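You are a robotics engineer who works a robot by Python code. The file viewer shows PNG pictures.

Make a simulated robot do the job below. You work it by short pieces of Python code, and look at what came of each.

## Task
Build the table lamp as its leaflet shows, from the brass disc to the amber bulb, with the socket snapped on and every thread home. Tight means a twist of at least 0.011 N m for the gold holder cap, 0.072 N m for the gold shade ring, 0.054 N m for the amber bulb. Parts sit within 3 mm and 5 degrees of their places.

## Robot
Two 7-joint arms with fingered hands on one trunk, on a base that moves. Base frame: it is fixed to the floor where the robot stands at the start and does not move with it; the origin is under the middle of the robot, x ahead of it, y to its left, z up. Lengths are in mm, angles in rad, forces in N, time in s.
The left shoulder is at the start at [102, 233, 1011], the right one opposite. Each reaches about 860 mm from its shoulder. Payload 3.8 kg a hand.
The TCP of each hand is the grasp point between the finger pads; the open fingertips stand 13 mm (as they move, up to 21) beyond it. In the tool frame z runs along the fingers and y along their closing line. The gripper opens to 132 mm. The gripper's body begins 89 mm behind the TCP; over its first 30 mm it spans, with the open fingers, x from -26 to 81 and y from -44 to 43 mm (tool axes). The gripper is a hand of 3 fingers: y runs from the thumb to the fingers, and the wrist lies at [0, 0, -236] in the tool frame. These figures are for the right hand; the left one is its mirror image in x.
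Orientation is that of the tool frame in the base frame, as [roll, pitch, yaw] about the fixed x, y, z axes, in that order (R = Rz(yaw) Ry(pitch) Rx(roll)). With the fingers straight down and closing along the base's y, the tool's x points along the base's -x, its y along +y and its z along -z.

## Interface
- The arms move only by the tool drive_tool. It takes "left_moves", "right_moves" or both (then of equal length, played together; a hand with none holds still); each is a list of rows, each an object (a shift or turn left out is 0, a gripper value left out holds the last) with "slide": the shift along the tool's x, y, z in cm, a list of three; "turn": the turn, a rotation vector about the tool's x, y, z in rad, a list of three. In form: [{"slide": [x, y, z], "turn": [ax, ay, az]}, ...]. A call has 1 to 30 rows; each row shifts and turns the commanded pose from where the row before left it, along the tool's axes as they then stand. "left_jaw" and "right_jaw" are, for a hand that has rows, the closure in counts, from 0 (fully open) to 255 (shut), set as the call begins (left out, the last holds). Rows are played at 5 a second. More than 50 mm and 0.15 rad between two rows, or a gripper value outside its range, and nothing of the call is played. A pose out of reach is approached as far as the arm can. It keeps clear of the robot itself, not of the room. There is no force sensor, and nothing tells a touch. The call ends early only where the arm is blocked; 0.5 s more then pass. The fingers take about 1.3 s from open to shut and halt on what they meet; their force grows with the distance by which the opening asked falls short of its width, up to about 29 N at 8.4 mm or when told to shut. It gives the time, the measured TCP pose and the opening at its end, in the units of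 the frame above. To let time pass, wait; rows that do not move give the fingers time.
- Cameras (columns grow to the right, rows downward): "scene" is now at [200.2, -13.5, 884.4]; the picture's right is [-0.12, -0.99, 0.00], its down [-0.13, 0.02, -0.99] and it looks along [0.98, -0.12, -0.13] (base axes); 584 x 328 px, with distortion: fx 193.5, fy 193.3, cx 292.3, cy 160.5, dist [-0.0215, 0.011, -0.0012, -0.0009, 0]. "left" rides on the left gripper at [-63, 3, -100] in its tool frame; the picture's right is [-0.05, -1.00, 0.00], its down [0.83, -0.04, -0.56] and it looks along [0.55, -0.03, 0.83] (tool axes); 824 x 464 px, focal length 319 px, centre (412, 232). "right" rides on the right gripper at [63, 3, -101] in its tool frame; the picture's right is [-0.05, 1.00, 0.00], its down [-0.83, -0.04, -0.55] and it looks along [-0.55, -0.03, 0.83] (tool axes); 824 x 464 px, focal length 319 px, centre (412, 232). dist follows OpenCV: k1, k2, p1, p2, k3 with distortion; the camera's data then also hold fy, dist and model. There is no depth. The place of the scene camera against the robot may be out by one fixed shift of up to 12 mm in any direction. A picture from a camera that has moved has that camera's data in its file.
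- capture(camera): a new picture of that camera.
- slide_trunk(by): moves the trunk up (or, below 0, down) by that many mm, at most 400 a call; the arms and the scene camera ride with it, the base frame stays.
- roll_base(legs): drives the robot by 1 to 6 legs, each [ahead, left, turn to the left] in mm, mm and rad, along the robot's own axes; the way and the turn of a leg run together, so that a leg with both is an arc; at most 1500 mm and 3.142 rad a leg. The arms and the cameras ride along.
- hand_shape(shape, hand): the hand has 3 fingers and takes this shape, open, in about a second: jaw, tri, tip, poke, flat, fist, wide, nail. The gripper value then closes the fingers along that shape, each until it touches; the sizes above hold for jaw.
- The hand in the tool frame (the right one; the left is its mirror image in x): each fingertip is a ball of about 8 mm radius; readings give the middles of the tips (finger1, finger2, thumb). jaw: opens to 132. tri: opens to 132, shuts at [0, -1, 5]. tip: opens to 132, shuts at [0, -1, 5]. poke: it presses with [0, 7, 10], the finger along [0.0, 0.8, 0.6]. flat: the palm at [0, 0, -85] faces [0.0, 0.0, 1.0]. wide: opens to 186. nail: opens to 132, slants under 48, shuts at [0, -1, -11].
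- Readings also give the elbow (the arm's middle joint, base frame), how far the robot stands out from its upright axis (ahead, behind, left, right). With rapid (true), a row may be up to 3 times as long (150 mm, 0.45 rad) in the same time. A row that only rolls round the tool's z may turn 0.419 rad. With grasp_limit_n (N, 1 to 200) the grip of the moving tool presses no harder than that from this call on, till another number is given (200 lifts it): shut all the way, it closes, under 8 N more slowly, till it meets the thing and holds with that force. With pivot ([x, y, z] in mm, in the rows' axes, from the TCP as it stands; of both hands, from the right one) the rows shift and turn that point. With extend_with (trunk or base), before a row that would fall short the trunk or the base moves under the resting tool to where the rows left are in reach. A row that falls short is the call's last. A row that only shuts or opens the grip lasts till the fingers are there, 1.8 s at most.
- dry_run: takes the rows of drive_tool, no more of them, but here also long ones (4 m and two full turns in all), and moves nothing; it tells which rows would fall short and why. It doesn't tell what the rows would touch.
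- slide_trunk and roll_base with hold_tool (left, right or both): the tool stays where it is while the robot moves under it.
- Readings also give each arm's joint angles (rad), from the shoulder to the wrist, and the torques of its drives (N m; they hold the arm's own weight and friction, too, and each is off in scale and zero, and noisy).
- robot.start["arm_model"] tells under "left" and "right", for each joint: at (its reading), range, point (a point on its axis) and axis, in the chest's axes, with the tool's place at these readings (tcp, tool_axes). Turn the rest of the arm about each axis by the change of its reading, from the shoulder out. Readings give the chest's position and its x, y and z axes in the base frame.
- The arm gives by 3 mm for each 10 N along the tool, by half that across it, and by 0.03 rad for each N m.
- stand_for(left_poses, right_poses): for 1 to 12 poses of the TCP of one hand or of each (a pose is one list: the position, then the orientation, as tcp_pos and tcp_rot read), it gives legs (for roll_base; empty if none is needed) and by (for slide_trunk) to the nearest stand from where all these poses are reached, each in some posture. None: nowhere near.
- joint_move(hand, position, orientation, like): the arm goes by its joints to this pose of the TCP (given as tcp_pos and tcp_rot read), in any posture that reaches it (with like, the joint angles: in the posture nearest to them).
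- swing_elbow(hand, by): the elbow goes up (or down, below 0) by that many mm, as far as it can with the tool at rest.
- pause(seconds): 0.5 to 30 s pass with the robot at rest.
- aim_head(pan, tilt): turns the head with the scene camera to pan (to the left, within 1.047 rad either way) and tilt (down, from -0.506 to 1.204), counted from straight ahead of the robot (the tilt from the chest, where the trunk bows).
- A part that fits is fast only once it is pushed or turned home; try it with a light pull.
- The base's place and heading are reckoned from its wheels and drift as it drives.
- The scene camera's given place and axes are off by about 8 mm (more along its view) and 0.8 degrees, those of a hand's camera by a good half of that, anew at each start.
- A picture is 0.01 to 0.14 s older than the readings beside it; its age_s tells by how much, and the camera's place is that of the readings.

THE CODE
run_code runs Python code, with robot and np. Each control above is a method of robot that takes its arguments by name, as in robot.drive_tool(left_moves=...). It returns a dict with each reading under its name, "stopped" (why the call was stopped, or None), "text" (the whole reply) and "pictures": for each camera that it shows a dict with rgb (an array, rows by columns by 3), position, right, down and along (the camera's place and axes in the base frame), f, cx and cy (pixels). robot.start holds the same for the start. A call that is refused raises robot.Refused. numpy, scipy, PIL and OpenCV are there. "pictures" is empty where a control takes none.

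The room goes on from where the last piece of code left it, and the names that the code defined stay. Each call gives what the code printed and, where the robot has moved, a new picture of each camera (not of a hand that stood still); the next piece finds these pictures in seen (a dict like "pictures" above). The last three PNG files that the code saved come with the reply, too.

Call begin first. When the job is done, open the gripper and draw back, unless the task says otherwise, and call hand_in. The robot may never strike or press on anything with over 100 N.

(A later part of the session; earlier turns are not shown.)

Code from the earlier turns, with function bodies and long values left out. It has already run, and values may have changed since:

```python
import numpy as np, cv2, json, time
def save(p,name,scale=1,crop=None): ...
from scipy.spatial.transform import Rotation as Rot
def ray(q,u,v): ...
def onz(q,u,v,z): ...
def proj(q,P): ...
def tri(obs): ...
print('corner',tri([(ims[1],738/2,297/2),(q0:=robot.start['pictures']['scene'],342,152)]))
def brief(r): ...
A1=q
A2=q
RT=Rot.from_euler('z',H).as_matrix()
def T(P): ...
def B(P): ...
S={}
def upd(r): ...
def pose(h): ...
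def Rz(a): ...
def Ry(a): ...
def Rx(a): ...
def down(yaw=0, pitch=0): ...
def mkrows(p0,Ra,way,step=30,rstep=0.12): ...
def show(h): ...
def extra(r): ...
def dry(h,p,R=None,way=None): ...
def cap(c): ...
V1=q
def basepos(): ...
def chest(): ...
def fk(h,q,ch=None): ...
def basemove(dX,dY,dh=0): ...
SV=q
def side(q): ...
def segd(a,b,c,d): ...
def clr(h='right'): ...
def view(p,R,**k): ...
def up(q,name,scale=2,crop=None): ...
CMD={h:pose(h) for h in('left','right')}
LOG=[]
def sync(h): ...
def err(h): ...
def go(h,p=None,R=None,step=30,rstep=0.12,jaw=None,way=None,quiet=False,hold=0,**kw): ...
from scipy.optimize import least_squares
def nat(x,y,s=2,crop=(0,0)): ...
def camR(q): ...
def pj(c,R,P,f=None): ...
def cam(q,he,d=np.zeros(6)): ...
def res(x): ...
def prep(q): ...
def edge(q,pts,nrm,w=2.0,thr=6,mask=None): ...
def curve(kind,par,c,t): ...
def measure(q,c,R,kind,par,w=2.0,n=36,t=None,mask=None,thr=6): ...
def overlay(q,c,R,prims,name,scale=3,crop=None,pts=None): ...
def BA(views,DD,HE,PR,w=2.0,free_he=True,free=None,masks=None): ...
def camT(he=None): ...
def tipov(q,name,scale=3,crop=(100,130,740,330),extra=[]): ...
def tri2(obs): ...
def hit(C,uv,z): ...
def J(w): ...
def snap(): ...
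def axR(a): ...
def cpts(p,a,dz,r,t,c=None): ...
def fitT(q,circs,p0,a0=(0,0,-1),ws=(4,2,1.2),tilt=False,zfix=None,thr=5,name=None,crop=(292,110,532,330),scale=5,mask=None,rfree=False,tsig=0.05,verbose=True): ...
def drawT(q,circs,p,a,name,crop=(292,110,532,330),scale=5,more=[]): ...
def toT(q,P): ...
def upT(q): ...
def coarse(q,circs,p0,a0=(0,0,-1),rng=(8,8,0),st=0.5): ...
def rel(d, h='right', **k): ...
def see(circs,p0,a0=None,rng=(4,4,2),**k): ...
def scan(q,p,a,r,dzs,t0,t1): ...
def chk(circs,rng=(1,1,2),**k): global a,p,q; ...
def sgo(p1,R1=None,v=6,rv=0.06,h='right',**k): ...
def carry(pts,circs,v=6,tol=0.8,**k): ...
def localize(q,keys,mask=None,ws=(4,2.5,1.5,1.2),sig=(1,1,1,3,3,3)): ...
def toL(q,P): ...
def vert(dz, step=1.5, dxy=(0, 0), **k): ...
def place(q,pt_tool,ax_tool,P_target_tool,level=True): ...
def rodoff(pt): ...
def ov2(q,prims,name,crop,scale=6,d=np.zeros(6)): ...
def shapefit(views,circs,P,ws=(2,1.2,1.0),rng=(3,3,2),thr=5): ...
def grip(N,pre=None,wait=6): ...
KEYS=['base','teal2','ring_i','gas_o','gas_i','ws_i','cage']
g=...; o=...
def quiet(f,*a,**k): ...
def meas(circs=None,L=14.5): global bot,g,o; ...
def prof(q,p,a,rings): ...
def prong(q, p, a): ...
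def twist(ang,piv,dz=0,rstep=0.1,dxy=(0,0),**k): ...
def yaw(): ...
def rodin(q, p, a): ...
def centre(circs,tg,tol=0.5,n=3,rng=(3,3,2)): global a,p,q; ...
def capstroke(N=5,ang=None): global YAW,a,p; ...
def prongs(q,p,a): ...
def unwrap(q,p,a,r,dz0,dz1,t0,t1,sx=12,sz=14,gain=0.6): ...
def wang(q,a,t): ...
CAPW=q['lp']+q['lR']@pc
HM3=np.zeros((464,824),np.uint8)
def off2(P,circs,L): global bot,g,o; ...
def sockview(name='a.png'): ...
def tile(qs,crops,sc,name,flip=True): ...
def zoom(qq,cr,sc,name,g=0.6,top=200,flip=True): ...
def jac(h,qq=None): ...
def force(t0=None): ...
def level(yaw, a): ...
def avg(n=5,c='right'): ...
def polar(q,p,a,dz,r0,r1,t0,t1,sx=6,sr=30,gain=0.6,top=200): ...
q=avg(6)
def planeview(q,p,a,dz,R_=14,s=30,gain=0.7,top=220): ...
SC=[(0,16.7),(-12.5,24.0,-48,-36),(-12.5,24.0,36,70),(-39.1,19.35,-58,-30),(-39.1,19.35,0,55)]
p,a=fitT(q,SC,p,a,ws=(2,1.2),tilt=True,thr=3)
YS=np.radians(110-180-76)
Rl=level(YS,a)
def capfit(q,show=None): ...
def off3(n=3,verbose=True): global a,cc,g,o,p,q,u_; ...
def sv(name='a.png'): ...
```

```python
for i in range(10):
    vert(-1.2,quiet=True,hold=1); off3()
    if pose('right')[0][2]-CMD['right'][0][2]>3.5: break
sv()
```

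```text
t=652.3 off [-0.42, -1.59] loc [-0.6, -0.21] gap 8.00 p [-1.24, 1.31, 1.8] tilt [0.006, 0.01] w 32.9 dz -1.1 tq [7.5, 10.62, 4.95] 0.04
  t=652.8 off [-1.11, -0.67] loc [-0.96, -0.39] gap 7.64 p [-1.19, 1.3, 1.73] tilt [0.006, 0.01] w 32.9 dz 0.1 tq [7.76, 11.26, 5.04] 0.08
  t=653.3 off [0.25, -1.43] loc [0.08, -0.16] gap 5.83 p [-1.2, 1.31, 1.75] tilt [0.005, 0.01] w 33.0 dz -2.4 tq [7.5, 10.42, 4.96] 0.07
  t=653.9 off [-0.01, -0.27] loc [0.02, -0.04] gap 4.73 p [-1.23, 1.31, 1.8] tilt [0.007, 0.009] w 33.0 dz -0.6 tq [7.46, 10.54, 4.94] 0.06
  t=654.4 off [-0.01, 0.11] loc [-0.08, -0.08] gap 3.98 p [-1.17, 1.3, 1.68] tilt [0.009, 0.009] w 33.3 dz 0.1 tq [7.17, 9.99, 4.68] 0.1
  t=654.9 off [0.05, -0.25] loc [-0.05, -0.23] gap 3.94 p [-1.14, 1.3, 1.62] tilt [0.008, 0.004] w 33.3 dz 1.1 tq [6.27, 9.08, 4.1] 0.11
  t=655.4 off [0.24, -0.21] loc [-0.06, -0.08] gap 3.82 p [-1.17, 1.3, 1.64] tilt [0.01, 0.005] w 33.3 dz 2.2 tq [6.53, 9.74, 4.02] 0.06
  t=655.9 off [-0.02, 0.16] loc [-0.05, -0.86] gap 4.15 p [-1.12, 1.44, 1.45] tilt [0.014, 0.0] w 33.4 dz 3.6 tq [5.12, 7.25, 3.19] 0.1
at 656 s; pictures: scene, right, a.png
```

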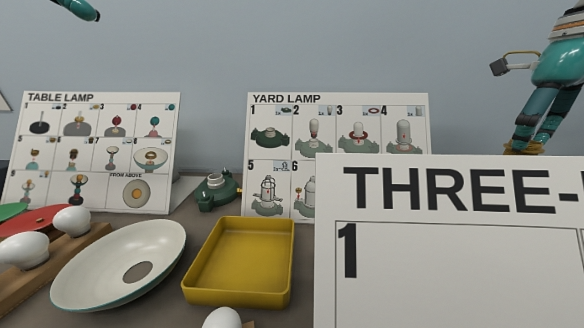

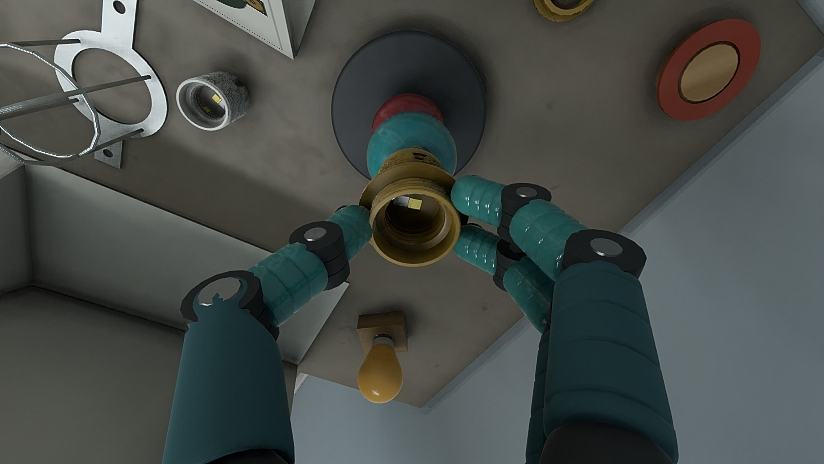

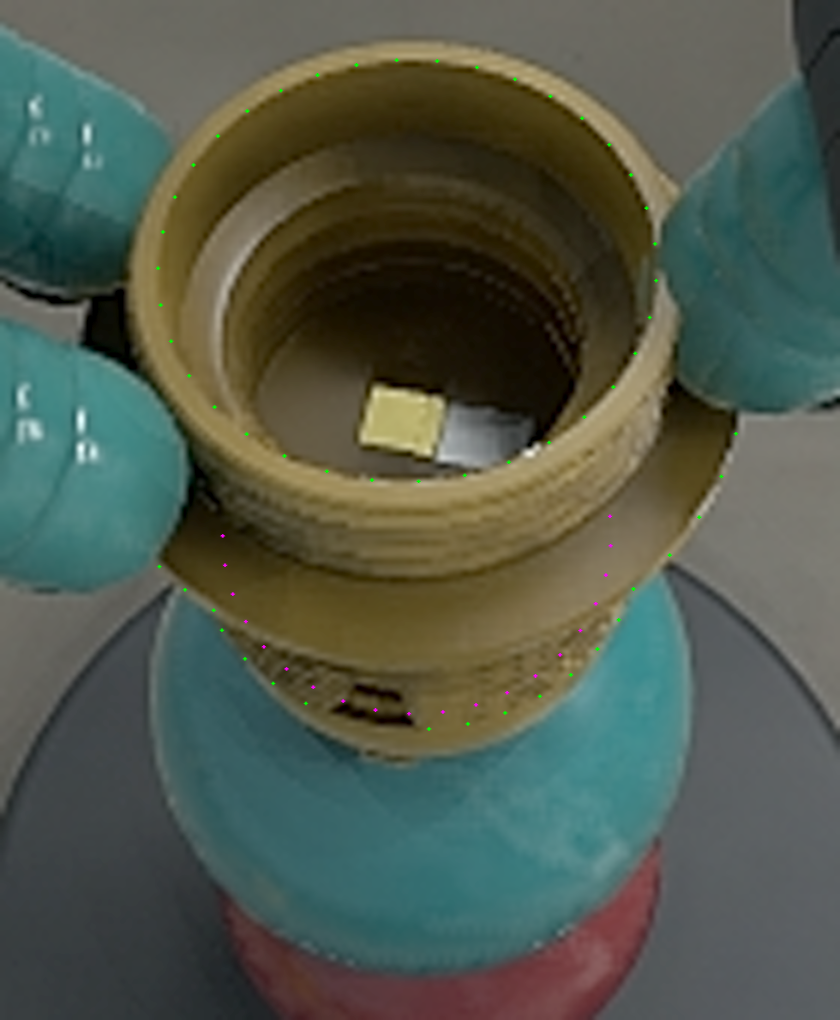

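```python
def st():
    off3(2); print('     top z %.2f hand z %.2f'%((q['tp']+q['tR']@p)[2],q['tp'][2]),'F',force([7.5,10.6,4.97,-1.0,-0.05,0.13,0.06]))
st()
go('right',jaw=255,grasp_limit_n=20,quiet=True,hold=1)
for i in range(7):
    vert(-1.2,quiet=True,hold=1); st()
    if abs(a[1])>0.06: break
sv()
```

```text
t=655.9 off [0.33, -1.27] loc [-0.11, -0.87] gap 4.19 p [-1.12, 1.44, 1.45] tilt [0.014, -0.0] w 33.4 dz 3.6 tq [5.12, 7.25, 3.19] 0.1
     top z 953.67 hand z 955.10 F [ 0.   0.9 -7. ]
  t=656.9 off [0.48, -1.02] loc [0.03, -0.85] gap 4.15 p [-1.15, 1.55, 1.49] tilt [0.015, 0.003] w 33.3 dz 4.7 tq [4.36, 8.4, 2.84] 0.02
     top z 953.54 hand z 955.00 F [ 1.1 -0.  -7.8]
  t=657.4 off [0.43, -0.46] loc [0.06, -0.76] gap 4.12 p [-1.14, 1.53, 1.44] tilt [0.013, 0.007] w 33.2 dz 5.9 tq [4.13, 7.64, 2.42] 0.04
     top z 953.58 hand z 955.00 F [ 1.2 -0.6 -9.1]
  t=658.0 off [0.47, -0.59] loc [0.02, -0.85] gap 4.19 p [-1.12, 1.51, 1.37] tilt [0.013, 0.006] w 33.3 dz 7.0 tq [2.66, 6.06, 1.73] 0.08
     top z 953.55 hand z 954.90 F [  2.6  -0.3 -13.4]
  t=658.5 off [0.34, -0.45] loc [0.03, -0.81] gap 4.27 p [-1.04, 1.53, 1.22] tilt [0.011, 0.007] w 33.3 dz 8.2 tq [3.25, 6.75, 1.71] 0.05
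     top z 953.70 hand z 954.90 F [  1.7  -0.1 -12.1]
  t=659.0 off [-0.68, -0.62] loc [-0.27, -0.74] gap 4.45 p [-0.93, 1.55, 1.03] tilt [0.008, 0.009] w 33.3 dz 9.4 tq [2.69, 5.6, 1.34] 0.04
     top z 953.90 hand z 954.90 F [  1.9  -0.1 -13.8]
  t=659.5 off [-0.45, -1.15] loc [-0.34, -0.73] gap 4.36 p [-1.08, 1.44, 1.09] tilt [0.009, 0.008] w 33.3 dz 10.5 tq [2.8, 4.97, 1.22] 0.04
     top z 953.74 hand z 954.80 F [  3.5   0.1 -15.3]
  t=660.0 off [-0.69, -0.51] loc [-0.23, -0.85] gap 4.25 p [-1.21, 1.65, 1.01] tilt [0.014, 0.005] w 33.4 dz 11.5 tq [1.9, 2.66, 0.74] 0.04
     top z 953.63 hand z 954.60 F [  4.    1.3 -18.4]
at 660 s; pictures: scene, a.png
```

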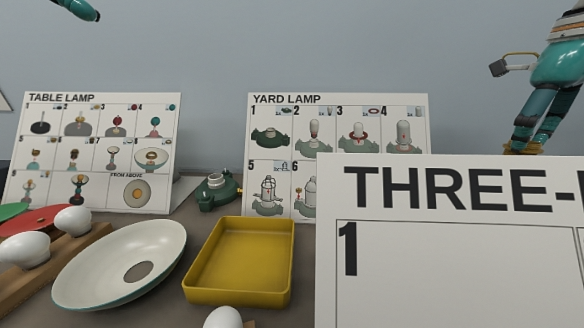

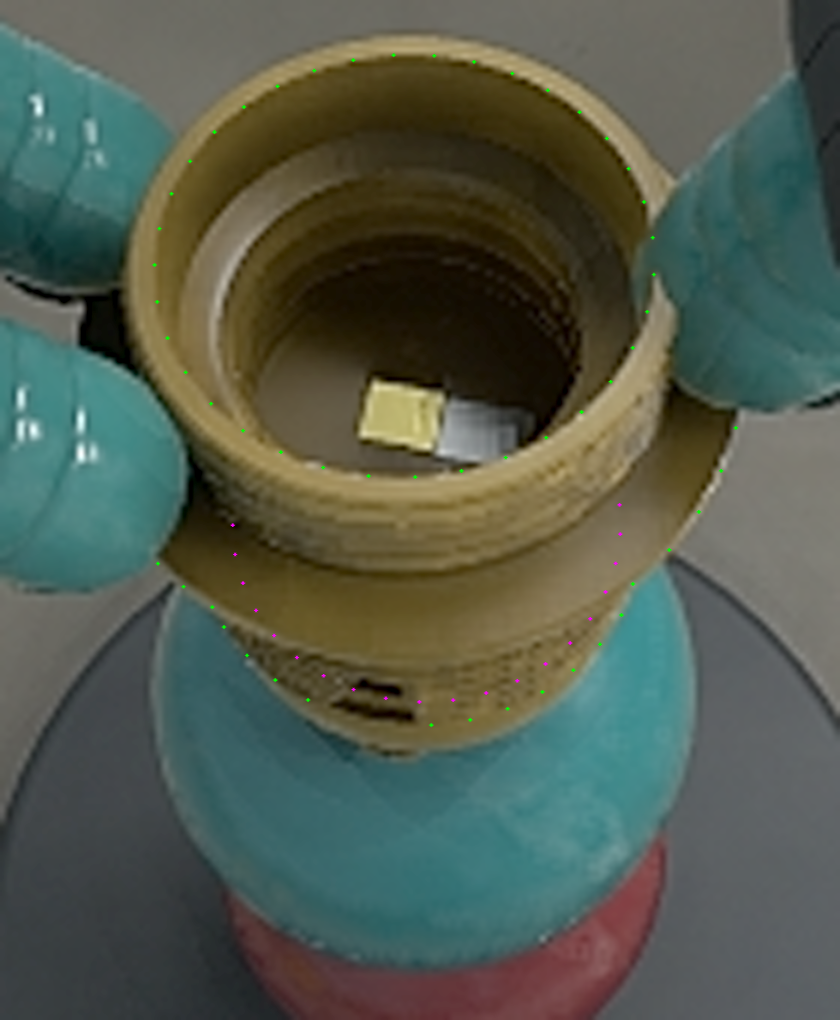

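```python
vert(9,step=2,quiet=True,hold=1); st()
for i in range(5):
    vert(1.2,quiet=True,hold=1); st()
sv()
```

```text
t=661.3 off [0.51, -0.89] loc [0.2, -0.74] gap 3.94 p [-1.43, 1.66, 1.6] tilt [0.012, 0.006] w 33.1 dz 2.9 tq [6.57, 8.9, 4.38] 0.04
     top z 953.43 hand z 955.00 F [ 3.   0.7 -4.7]
  t=661.8 off [0.43, -0.37] loc [0.03, -0.84] gap 4.12 p [-1.24, 1.77, 1.49] tilt [0.014, 0.004] w 33.1 dz 1.8 tq [6.68, 9.94, 4.48] 0.05
     top z 953.64 hand z 955.10 F [ 1.2  0.4 -2.7]
  t=662.9 off [0.41, -0.83] loc [0.04, -0.73] gap 4.17 p [-1.24, 1.89, 1.55] tilt [0.013, 0.006] w 33.1 dz 0.6 tq [6.31, 9.27, 4.29] 0.09
     top z 953.58 hand z 955.10 F [ 0.8  0.3 -3.4]
  t=663.4 off [0.41, -1.26] loc [0.05, -0.88] gap 4.23 p [-1.19, 1.93, 1.45] tilt [0.012, 0.004] w 33.1 dz -0.6 tq [7.12, 10.58, 4.49] 0.06
     top z 953.68 hand z 955.10 F [-0.   0.7 -1.5]
  t=664.4 off [0.39, -0.95] loc [0.01, -0.76] gap 4.25 p [-1.22, 1.99, 1.6] tilt [0.016, 0.005] w 32.5 dz -1.6 tq [8.71, 11.76, 5.57] 0.03
     top z 953.73 hand z 955.30 F [-1.  -0.1  3.3]
  t=664.9 off [0.16, -1.21] loc [-0.01, -0.75] gap 4.18 p [-1.23, 2.01, 1.79] tilt [0.013, 0.005] w 32.5 dz -2.7 tq [9.12, 13.36, 6.24] 0.03
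     top z 953.64 hand z 955.40 F [ 0.5 -0.2  4.7]
at 665 s; pictures: scene, a.png
```

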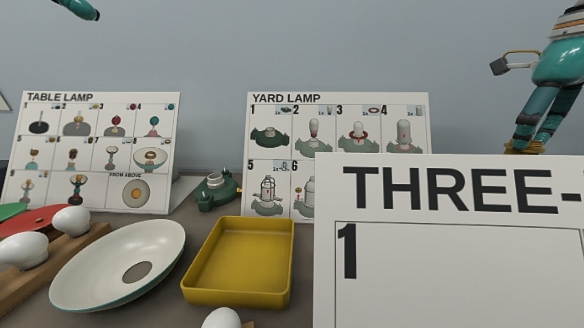

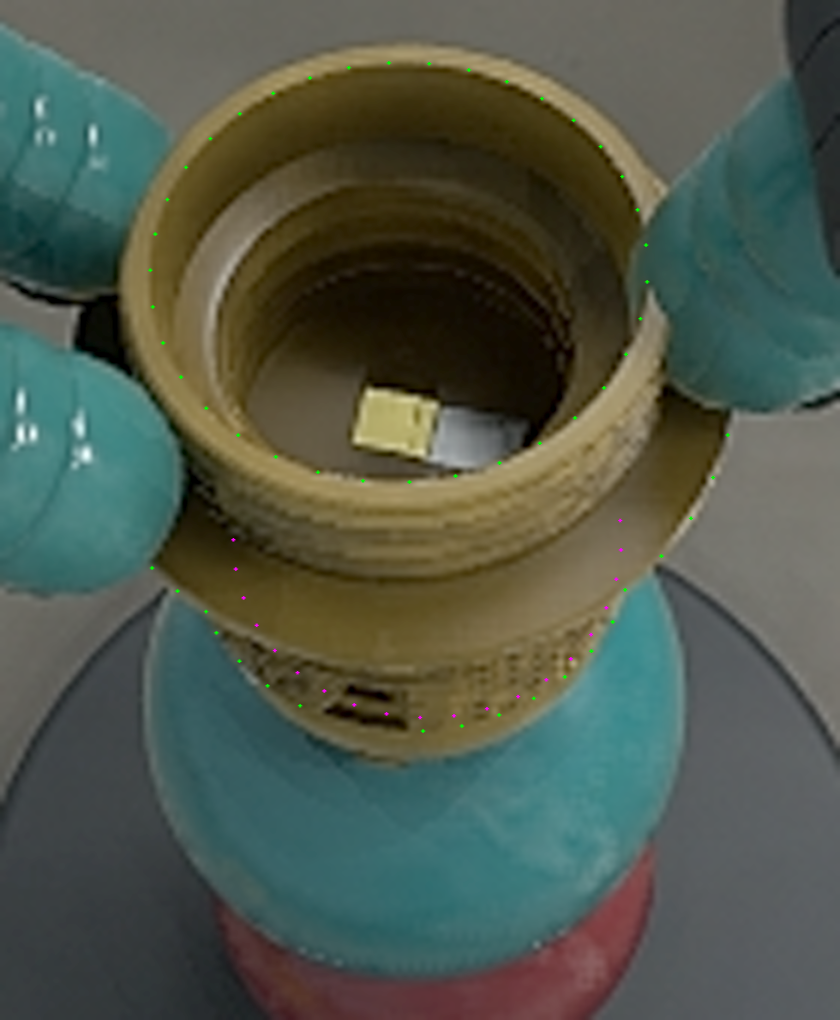

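```python
vert(1.2,quiet=True,hold=1); st(); vert(1.0,quiet=True,hold=1); st()
vert(-5.5,quiet=True,hold=1); st()
go('right',jaw=J(52),grasp_limit_n=200,quiet=True,hold=2); st()
```

```text
t=665.4 off [0.17, -1.53] loc [0.06, -0.8] gap 4.12 p [-1.3, 2.03, 2.05] tilt [0.013, 0.005] w 32.0 dz -3.8 tq [9.04, 13.45, 6.06] 0.07
     top z 953.47 hand z 955.50 F [-1.  -0.7  5.2]
  t=665.9 off [0.29, -0.61] loc [-0.17, -0.76] gap 4.18 p [-1.28, 1.96, 2.0] tilt [0.01, 0.005] w 32.0 dz -4.0 tq [10.07, 14.13, 6.79] 0.03
     top z 954.33 hand z 956.30 F [ 0.1 -0.6  7.1]
  t=667.0 off [0.24, -1.16] loc [-0.16, -0.73] gap 4.23 p [-1.29, 1.76, 1.81] tilt [0.014, 0.006] w 32.0 dz 1.3 tq [8.0, 10.32, 4.84] 0.08
     top z 954.32 hand z 956.10 F [ 1.2 -0.4 -0.8]
  t=668.6 off [-0.04, -1.37] loc [-0.23, -0.7] gap 4.36 p [-1.2, 1.8, -0.59] tilt [0.011, 0.004] w 53.0 dz -1.7 tq [7.58, 11.41, 4.93] 0.07
     top z 953.71 hand z 953.10 F [-0.  -0.1  0.2]
at 669 s; pictures: scene, right
```

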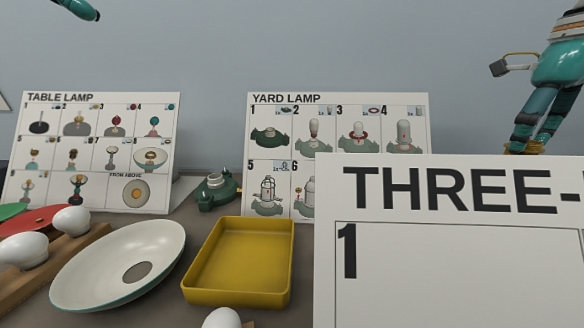

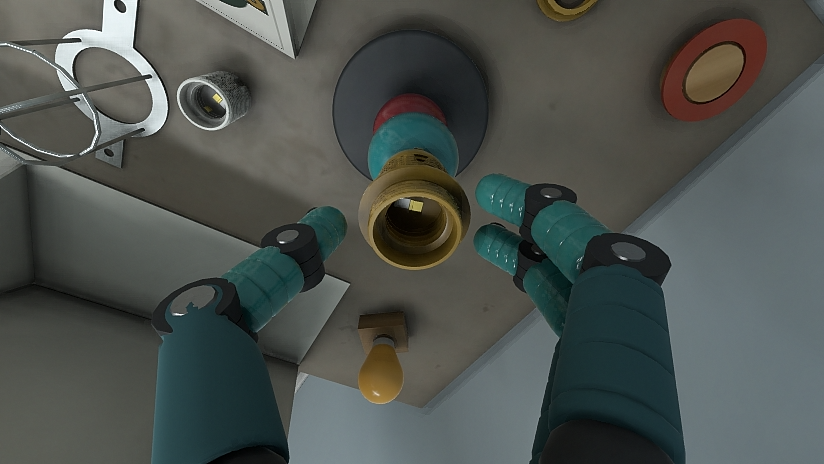

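```python
SOCK=q['lp']+q['lR']@p; print(SOCK)
go('right',way=[(np.array([903,-1208,1000.]),down(-2.55)),(np.array([860,-1225,1010.]),down(-1.0)),(np.array([810,-1242,990.]),down(0.35))],step=15,rstep=0.14,quiet=True); clr()
sgo([812,-1241,885],down(0.35,0.1),v=12); clr()
q=avg(4); up(q,'a.png',2); V6=q
```

```text
[  904.1 -1208.    953.5]
   elbow [  545.1 -1354.8  1313.6] wrist [  807.6 -1242.4  1225.2] leaflet d: upper 246 fore 235 hand 153 chest [ 332.2 -865.  1175.3]
right t=677.6 p [  811.  -1240.5   883.8] err [-1.   0.5 -1.2] rerr(mrad) [-0.5  3.  -0.3] w 52.8 q [0.901, 2.03, -1.293, 2.018, 1.742, -0.838, -1.328]
   elbow [  569.3 -1355.6  1291.8] wrist [  788.4 -1248.1  1119.2] leaflet d: upper 244 fore 154 hand 141 chest [ 332.3 -865.1 1175.3]
at 678 s; pictures: scene, right, a.png
```

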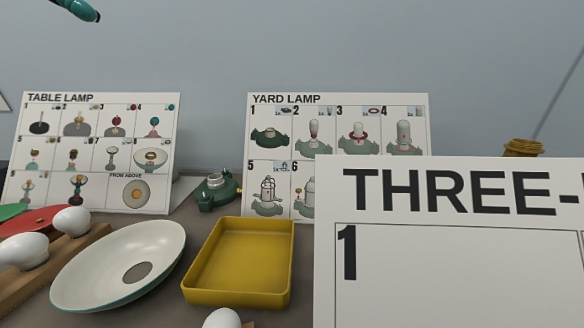

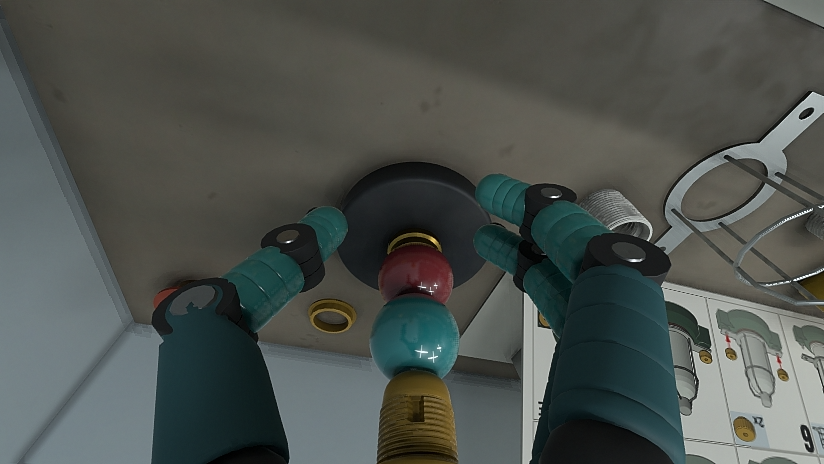

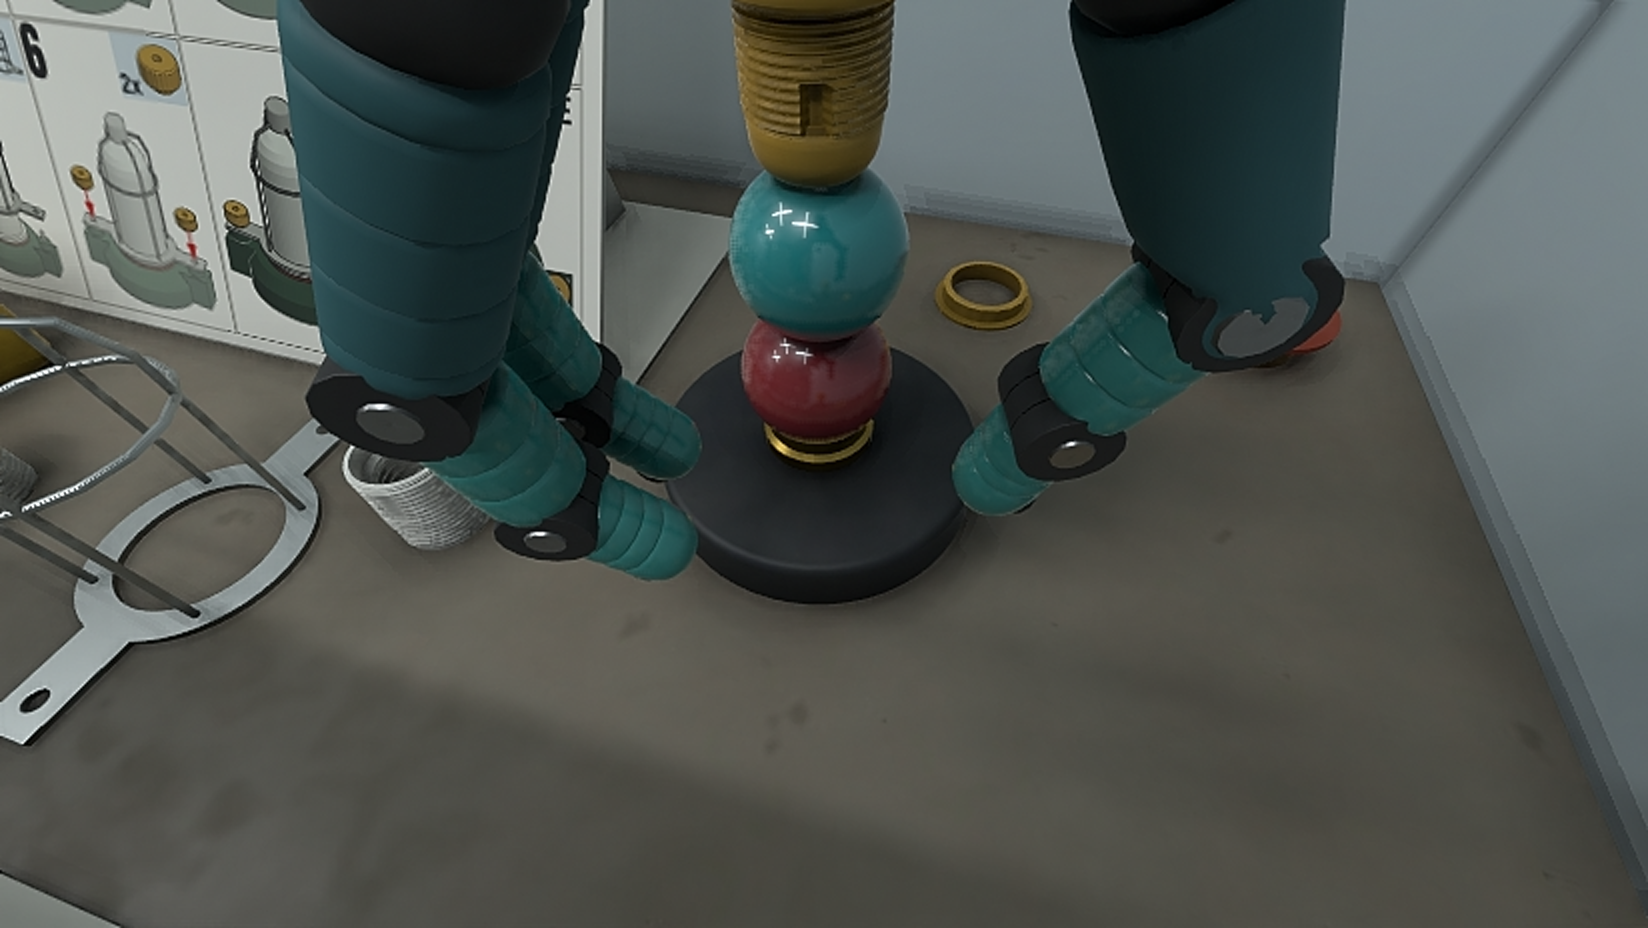

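```python
sgo([812,-1241,1060],down(0.2),v=20,quiet=True); clr()
go('left',way=[(np.array([720,-570,1060.]),down(np.pi/2,-0.3)),(np.array([740,-560,980.]),down(0.6,-0.2))],step=25,rstep=0.14); clr('left')
def snapL(n=3):
    ims=[cap('left') for i in range(n)]; q=ims[-1]; q['rgb']=np.mean([x['rgb'] for x in ims],0).astype(np.uint8); q['tp'],q['tR']=pose('left'); return q
H1=snapL(); up(H1,'a.png',2)
```

```text
elbow [  535.8 -1356.   1319.9] wrist [  811.4 -1242.8  1295.2] leaflet d: upper 248 fore 281 hand 158 chest [ 331.1 -866.1 1176.4]
left t=683.9 p [ 740.1 -559.3  982.4] err [0.1 0.7 2.4] rerr(mrad) [-2.4  0.8  3.9] w 132.0 q [1.655, 0.876, -1.299, 1.461, -1.299, 1.63, -0.398]
   elbow [ 510.5 -398.  1216.7] wrist [ 777.6 -532.6 1214.2] leaflet d: upper 436 fore 377 hand 294 chest [ 331.  -866.  1176.4]
at 684 s; pictures: scene, right, left, a.png
```

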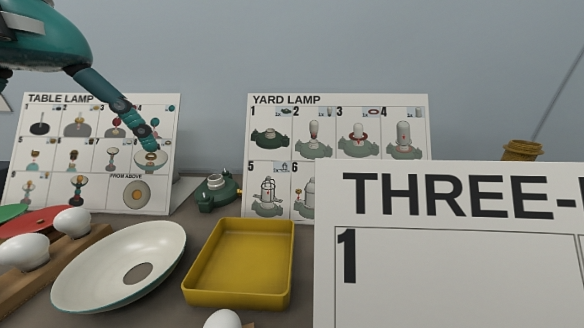

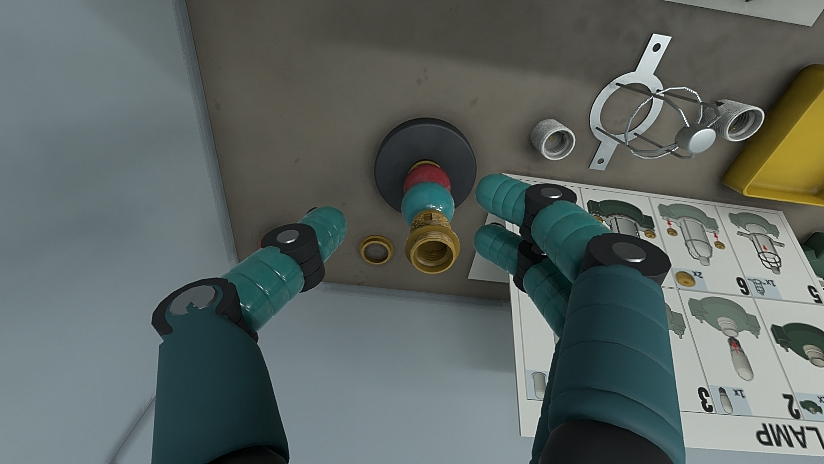

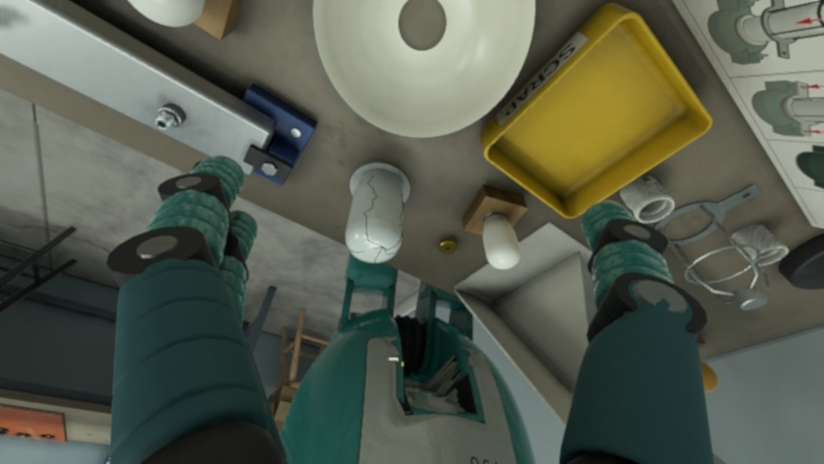

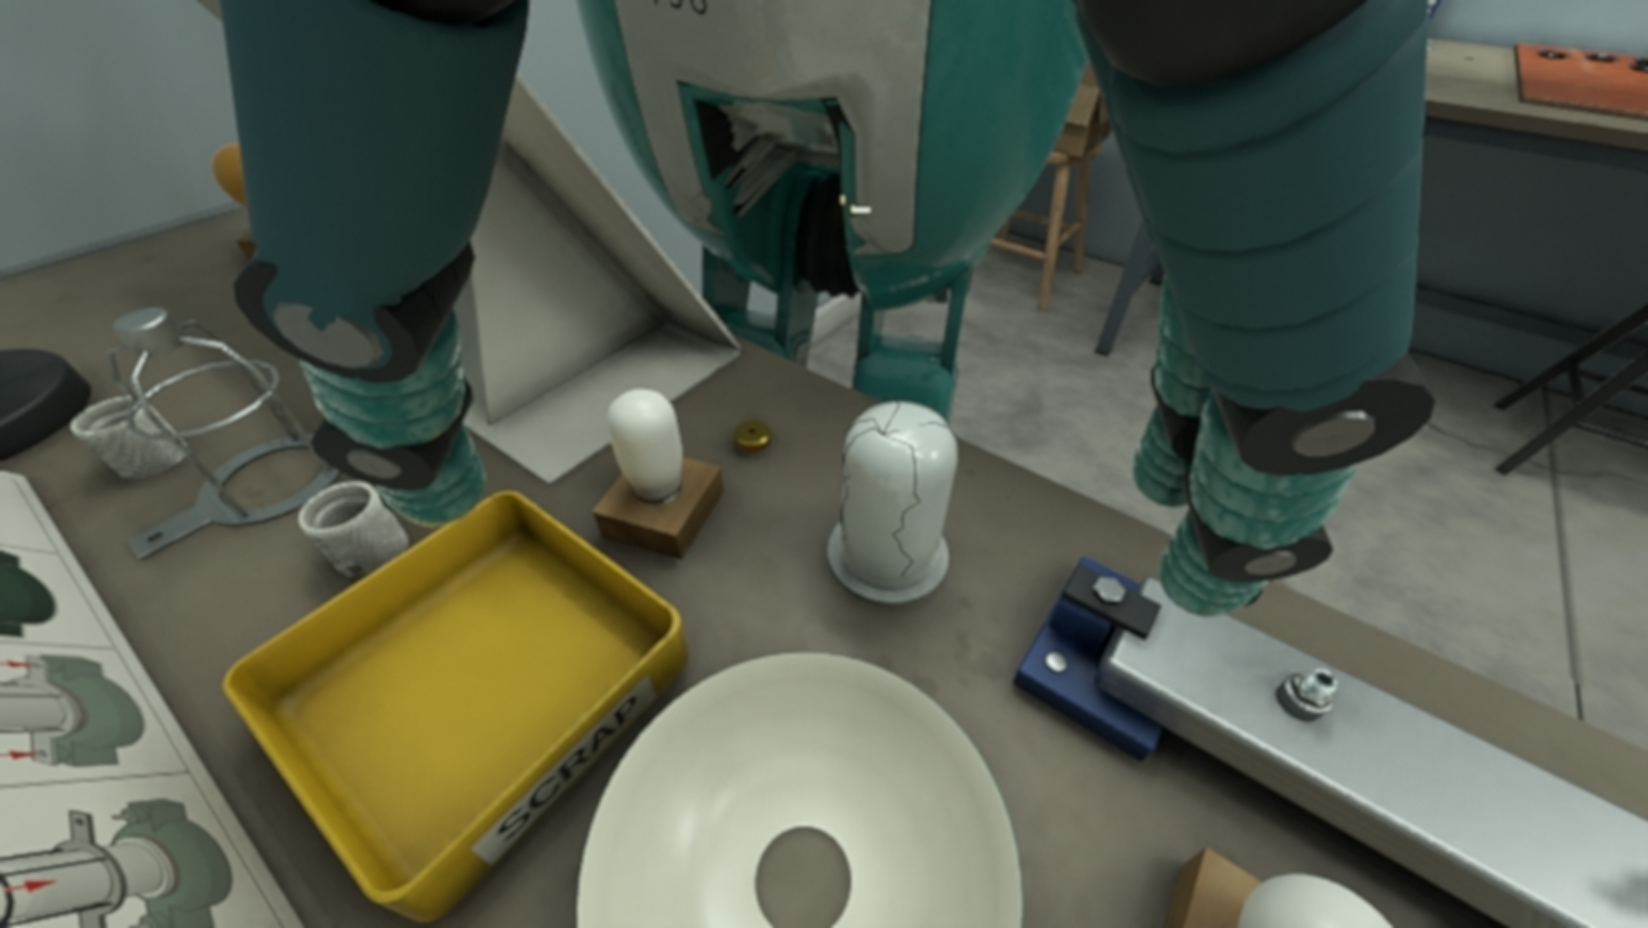

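```python
HV=[]
for P_,R_ in [([775,-560,960.],down(0.6,0.2)),([760,-540,930.],down(np.pi/2,-0.1)),([730,-560,930.],down(2.4,0.0))]:
    go('left',P_,R_,step=20,rstep=0.14,quiet=True); HV.append(snapL()); print(S['left_joint angles'])
for i,n in enumerate('abc'): up(HV[i],n+'.png',1.5)
```

```text
[1.686, 0.89, -1.396, 1.705, -1.67, 1.422, -0.152]
[1.562, 0.922, -1.326, 1.532, -1.452, 1.417, 0.559]
[1.621, 0.942, -1.401, 1.724, -1.515, 1.419, 1.583]
at 689 s; pictures: scene, left, a.png, b.png, c.png
```

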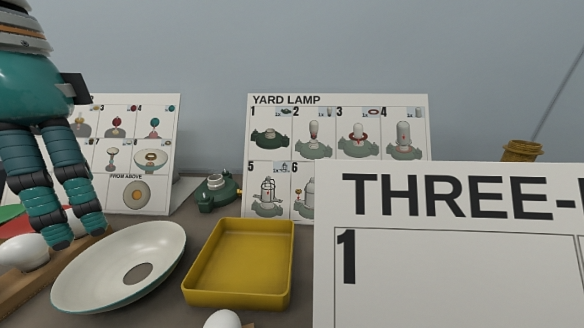

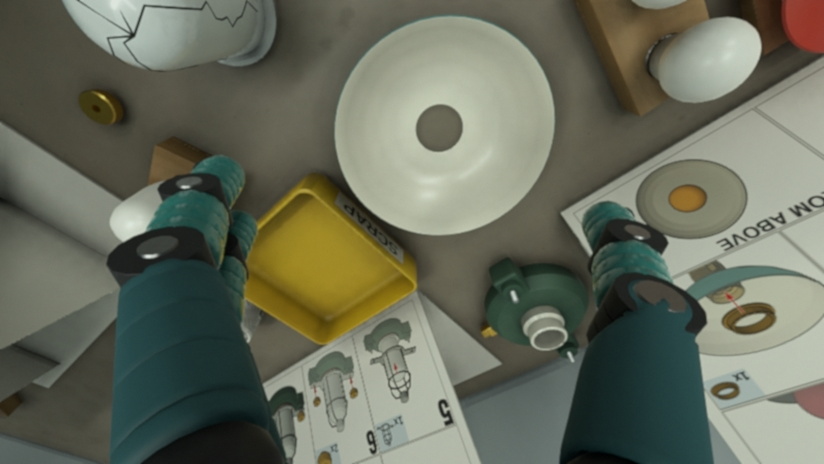

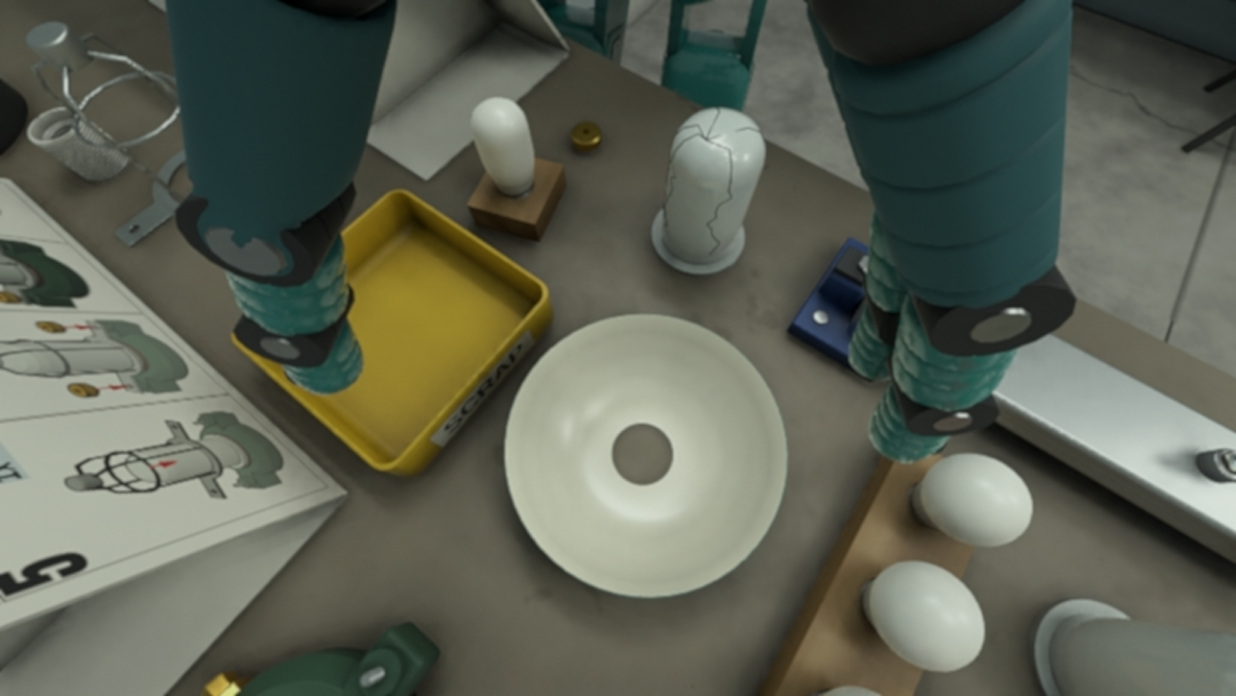

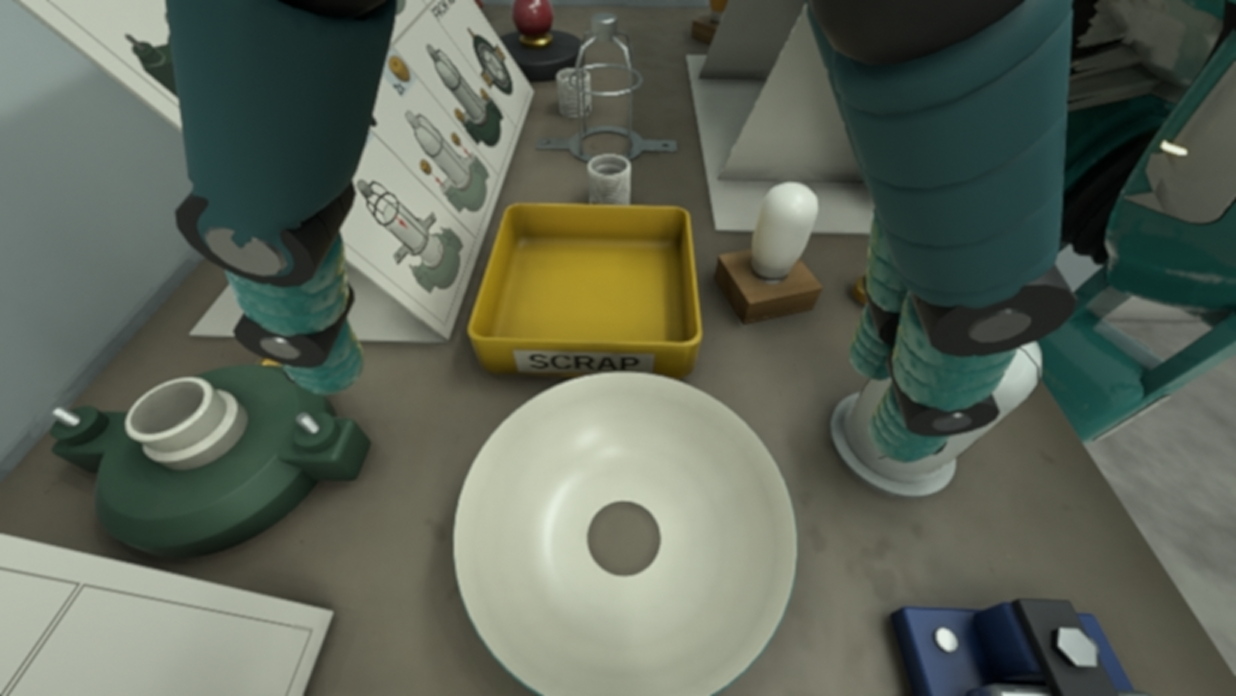

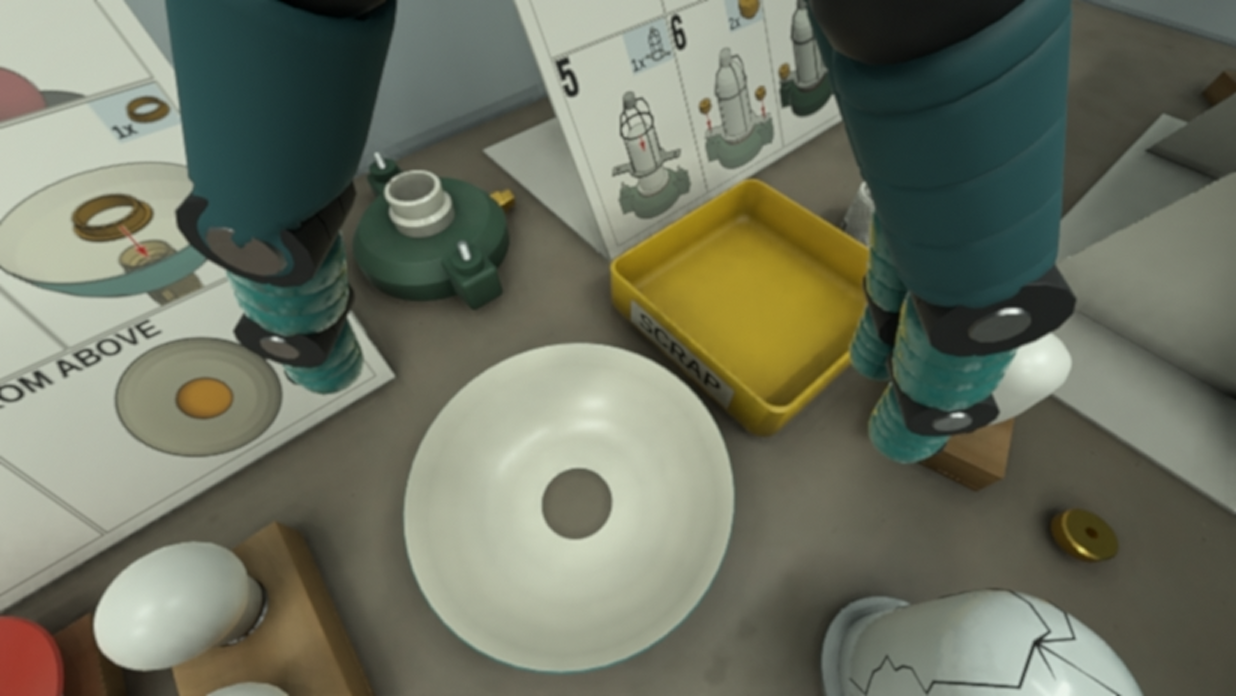

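```python
def camq(q): return np.array(q['position'],float), np.stack([q['right'],q['down'],q['along']],1)
Z0=np.zeros((464,824),np.uint8)
pts=[([(505,455),(787,455),(645,314),(648,597),(546,355),(748,553)],[(612,454),(673,454),(642,423),(642,485)]),
     ([(454,540),(797,540),(622,373),(500,650),(750,650),(505,418)],[(587,538),(661,538),(624,501),(624,576)]),
     ([(404,512),(734,497),(575,343),(565,671),(455,392),(685,625)],[(541,503),(612,503),(577,467),(577,539)])]
t=np.linspace(0,2*np.pi,720)
def f(x):
    o=[]
    for v,(rp,hp) in zip(HV,pts):
        C=camq(v)
        for uv in rp: P=hit(C,nat(*uv,1.5),x[2]); o.append(np.hypot(*(P[:2]-x[:2]))-x[3])
        for uv in hp: P=hit(C,nat(*uv,1.5),x[4]); o.append(np.hypot(*(P[:2]-x[:2]))-x[5])
    return o
s=least_squares(f,[760,-572,800,80,760,20]); print(s.x,np.round(s.fun,1))
# refine with edges + left hand-eye translation/rotation
def camL(q,he):
    c,R=camq(q); return c+q['tR']@he[:3], R@Rot.from_rotvec(he[3:]/1000).as_matrix()
x=np.r_[s.x,np.zeros(6)]; VV=HV+[H1]
for w in (5,3,1.5):
    ms=[]
    for v in VV:
        c,R=camL(v,x[6:])
        for k in (0,1):
            par=[x[0],x[1],x[2+2*k],x[3+2*k]]; m=measure(v,c,R,'c',par,w=w,n=60,mask=Z0,thr=5)
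            if m is not None: ms.append((v,k,*m))
    def f2(x): return np.concatenate([np.sum((pj(*camL(v,x[6:]),curve('c',[x[0],x[1],x[2+2*k],x[3+2*k]],None,t))-e)*nr,1)/0.7 for v,k,t,e,nr in ms]+[x[6:9]/4,x[9:]/8])
    s=least_squares(f2,x,loss='soft_l1'); x=s.x; print(x,np.sqrt(np.mean(s.fun**2))*.7)
SH=x[:6].copy(); HEL=x[6:].copy()
```

```text
[ 757.2 -553.9  801.7   79.1  756.1   20.2] [ 1.  -1.   0.1 -0.2  0.3 -1.6  0.5 -1.   0.4 -0.6  0.3  0.6 -1.1 -1.8 -2.6  0.8 -0.2  0.5 -0.1 -0.1  1.9 -0.8 -1.5  1.5  1.6  2.6  1.8 -1.5 -0.6  0.9]
[ 755.5 -553.1  803.5   80.7  759.2   20.2   -3.2    0.3   -5.2   -5.9   -9.     4.4] 0.3479587644595925
[ 755.5 -553.1  803.4   80.7  759.2   20.2   -3.4    0.6   -4.9   -6.9   -8.3    4.4] 0.34258929301458785
[ 755.5 -553.1  803.4   80.7  759.2   20.2   -3.4    0.5   -4.9   -6.9   -8.4    4.3] 0.34207037683954916
at 689 s; pictures: none, as the robot has not moved
```

```python
print(basepos())
seenb=[]
for l in LOG:
    c=np.round(l[5][0]); hd=round(float(np.arctan2(l[5][1][1,0],l[5][1][0,0])),2)
    if not seenb or np.linalg.norm(c-seenb[-1])>25: seenb.append(c); print(c,hd)
def basepose(P,R): return list(B(np.array(P,float)))+list(Rot.from_matrix(RT@R).as_euler('xyz'))
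r=robot.stand_for(right_poses=[basepose([755.5,-553,800],down(0)),basepose([755.5,-553,1100],down(0))]); print(r['text'])
print(S['stands out'])
```

```text
(array([ 338.6, -861.8,    0. ]), 0.368)
[ 335. -864. 1174.] 0.37
legs: [[75.0, 150.0, 0.0]]
by: 0.0
[554.0, 280.0, 463.0, 605.0]
at 689 s; pictures: scene
```

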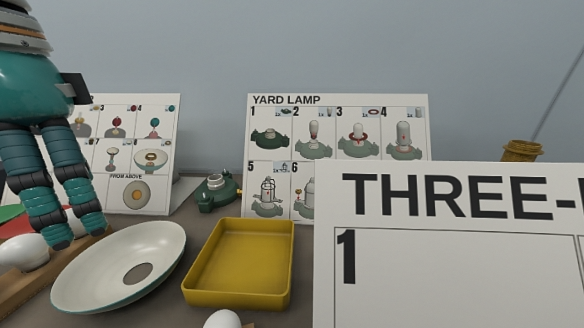

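```python
for i,(nm,v) in enumerate([('start',robot.start['pictures']['scene']),('A1',A1),('A2',A2),('q0',q0),('V1',V1),('SV',SV)]): print(nm,v['rgb'].shape,np.round(v['position']),np.round(v['along'],2).tolist())
save(robot.start['pictures']['scene']['rgb'],'a.png',2); tile([A1,A2],[(0,0,824,464)]*2,1,'b.png'); tile([q0,SV],[(0,0,824,464)]*2,1.4,'c.png',flip=False)
```

```text
start (328, 584, 3) [200. -14. 884.] [0.98, -0.12, -0.13]
A1 (328, 584, 3) [ 129.  178. 1048.] [0.53, 0.73, -0.44]
A2 (328, 584, 3) [ 600. -166. 1054.] [0.73, 0.56, -0.39]
q0 (328, 584, 3) [200. -14. 884.] [0.98, -0.12, -0.13]
V1 (464, 824, 3) [  618. -1146.  1299.] [0.55, -0.02, -0.83]
SV (464, 824, 3) [ 462. -368. 1143.] [0.03, -0.86, -0.51]
at 689 s; pictures: a.png, b.png, c.png
```

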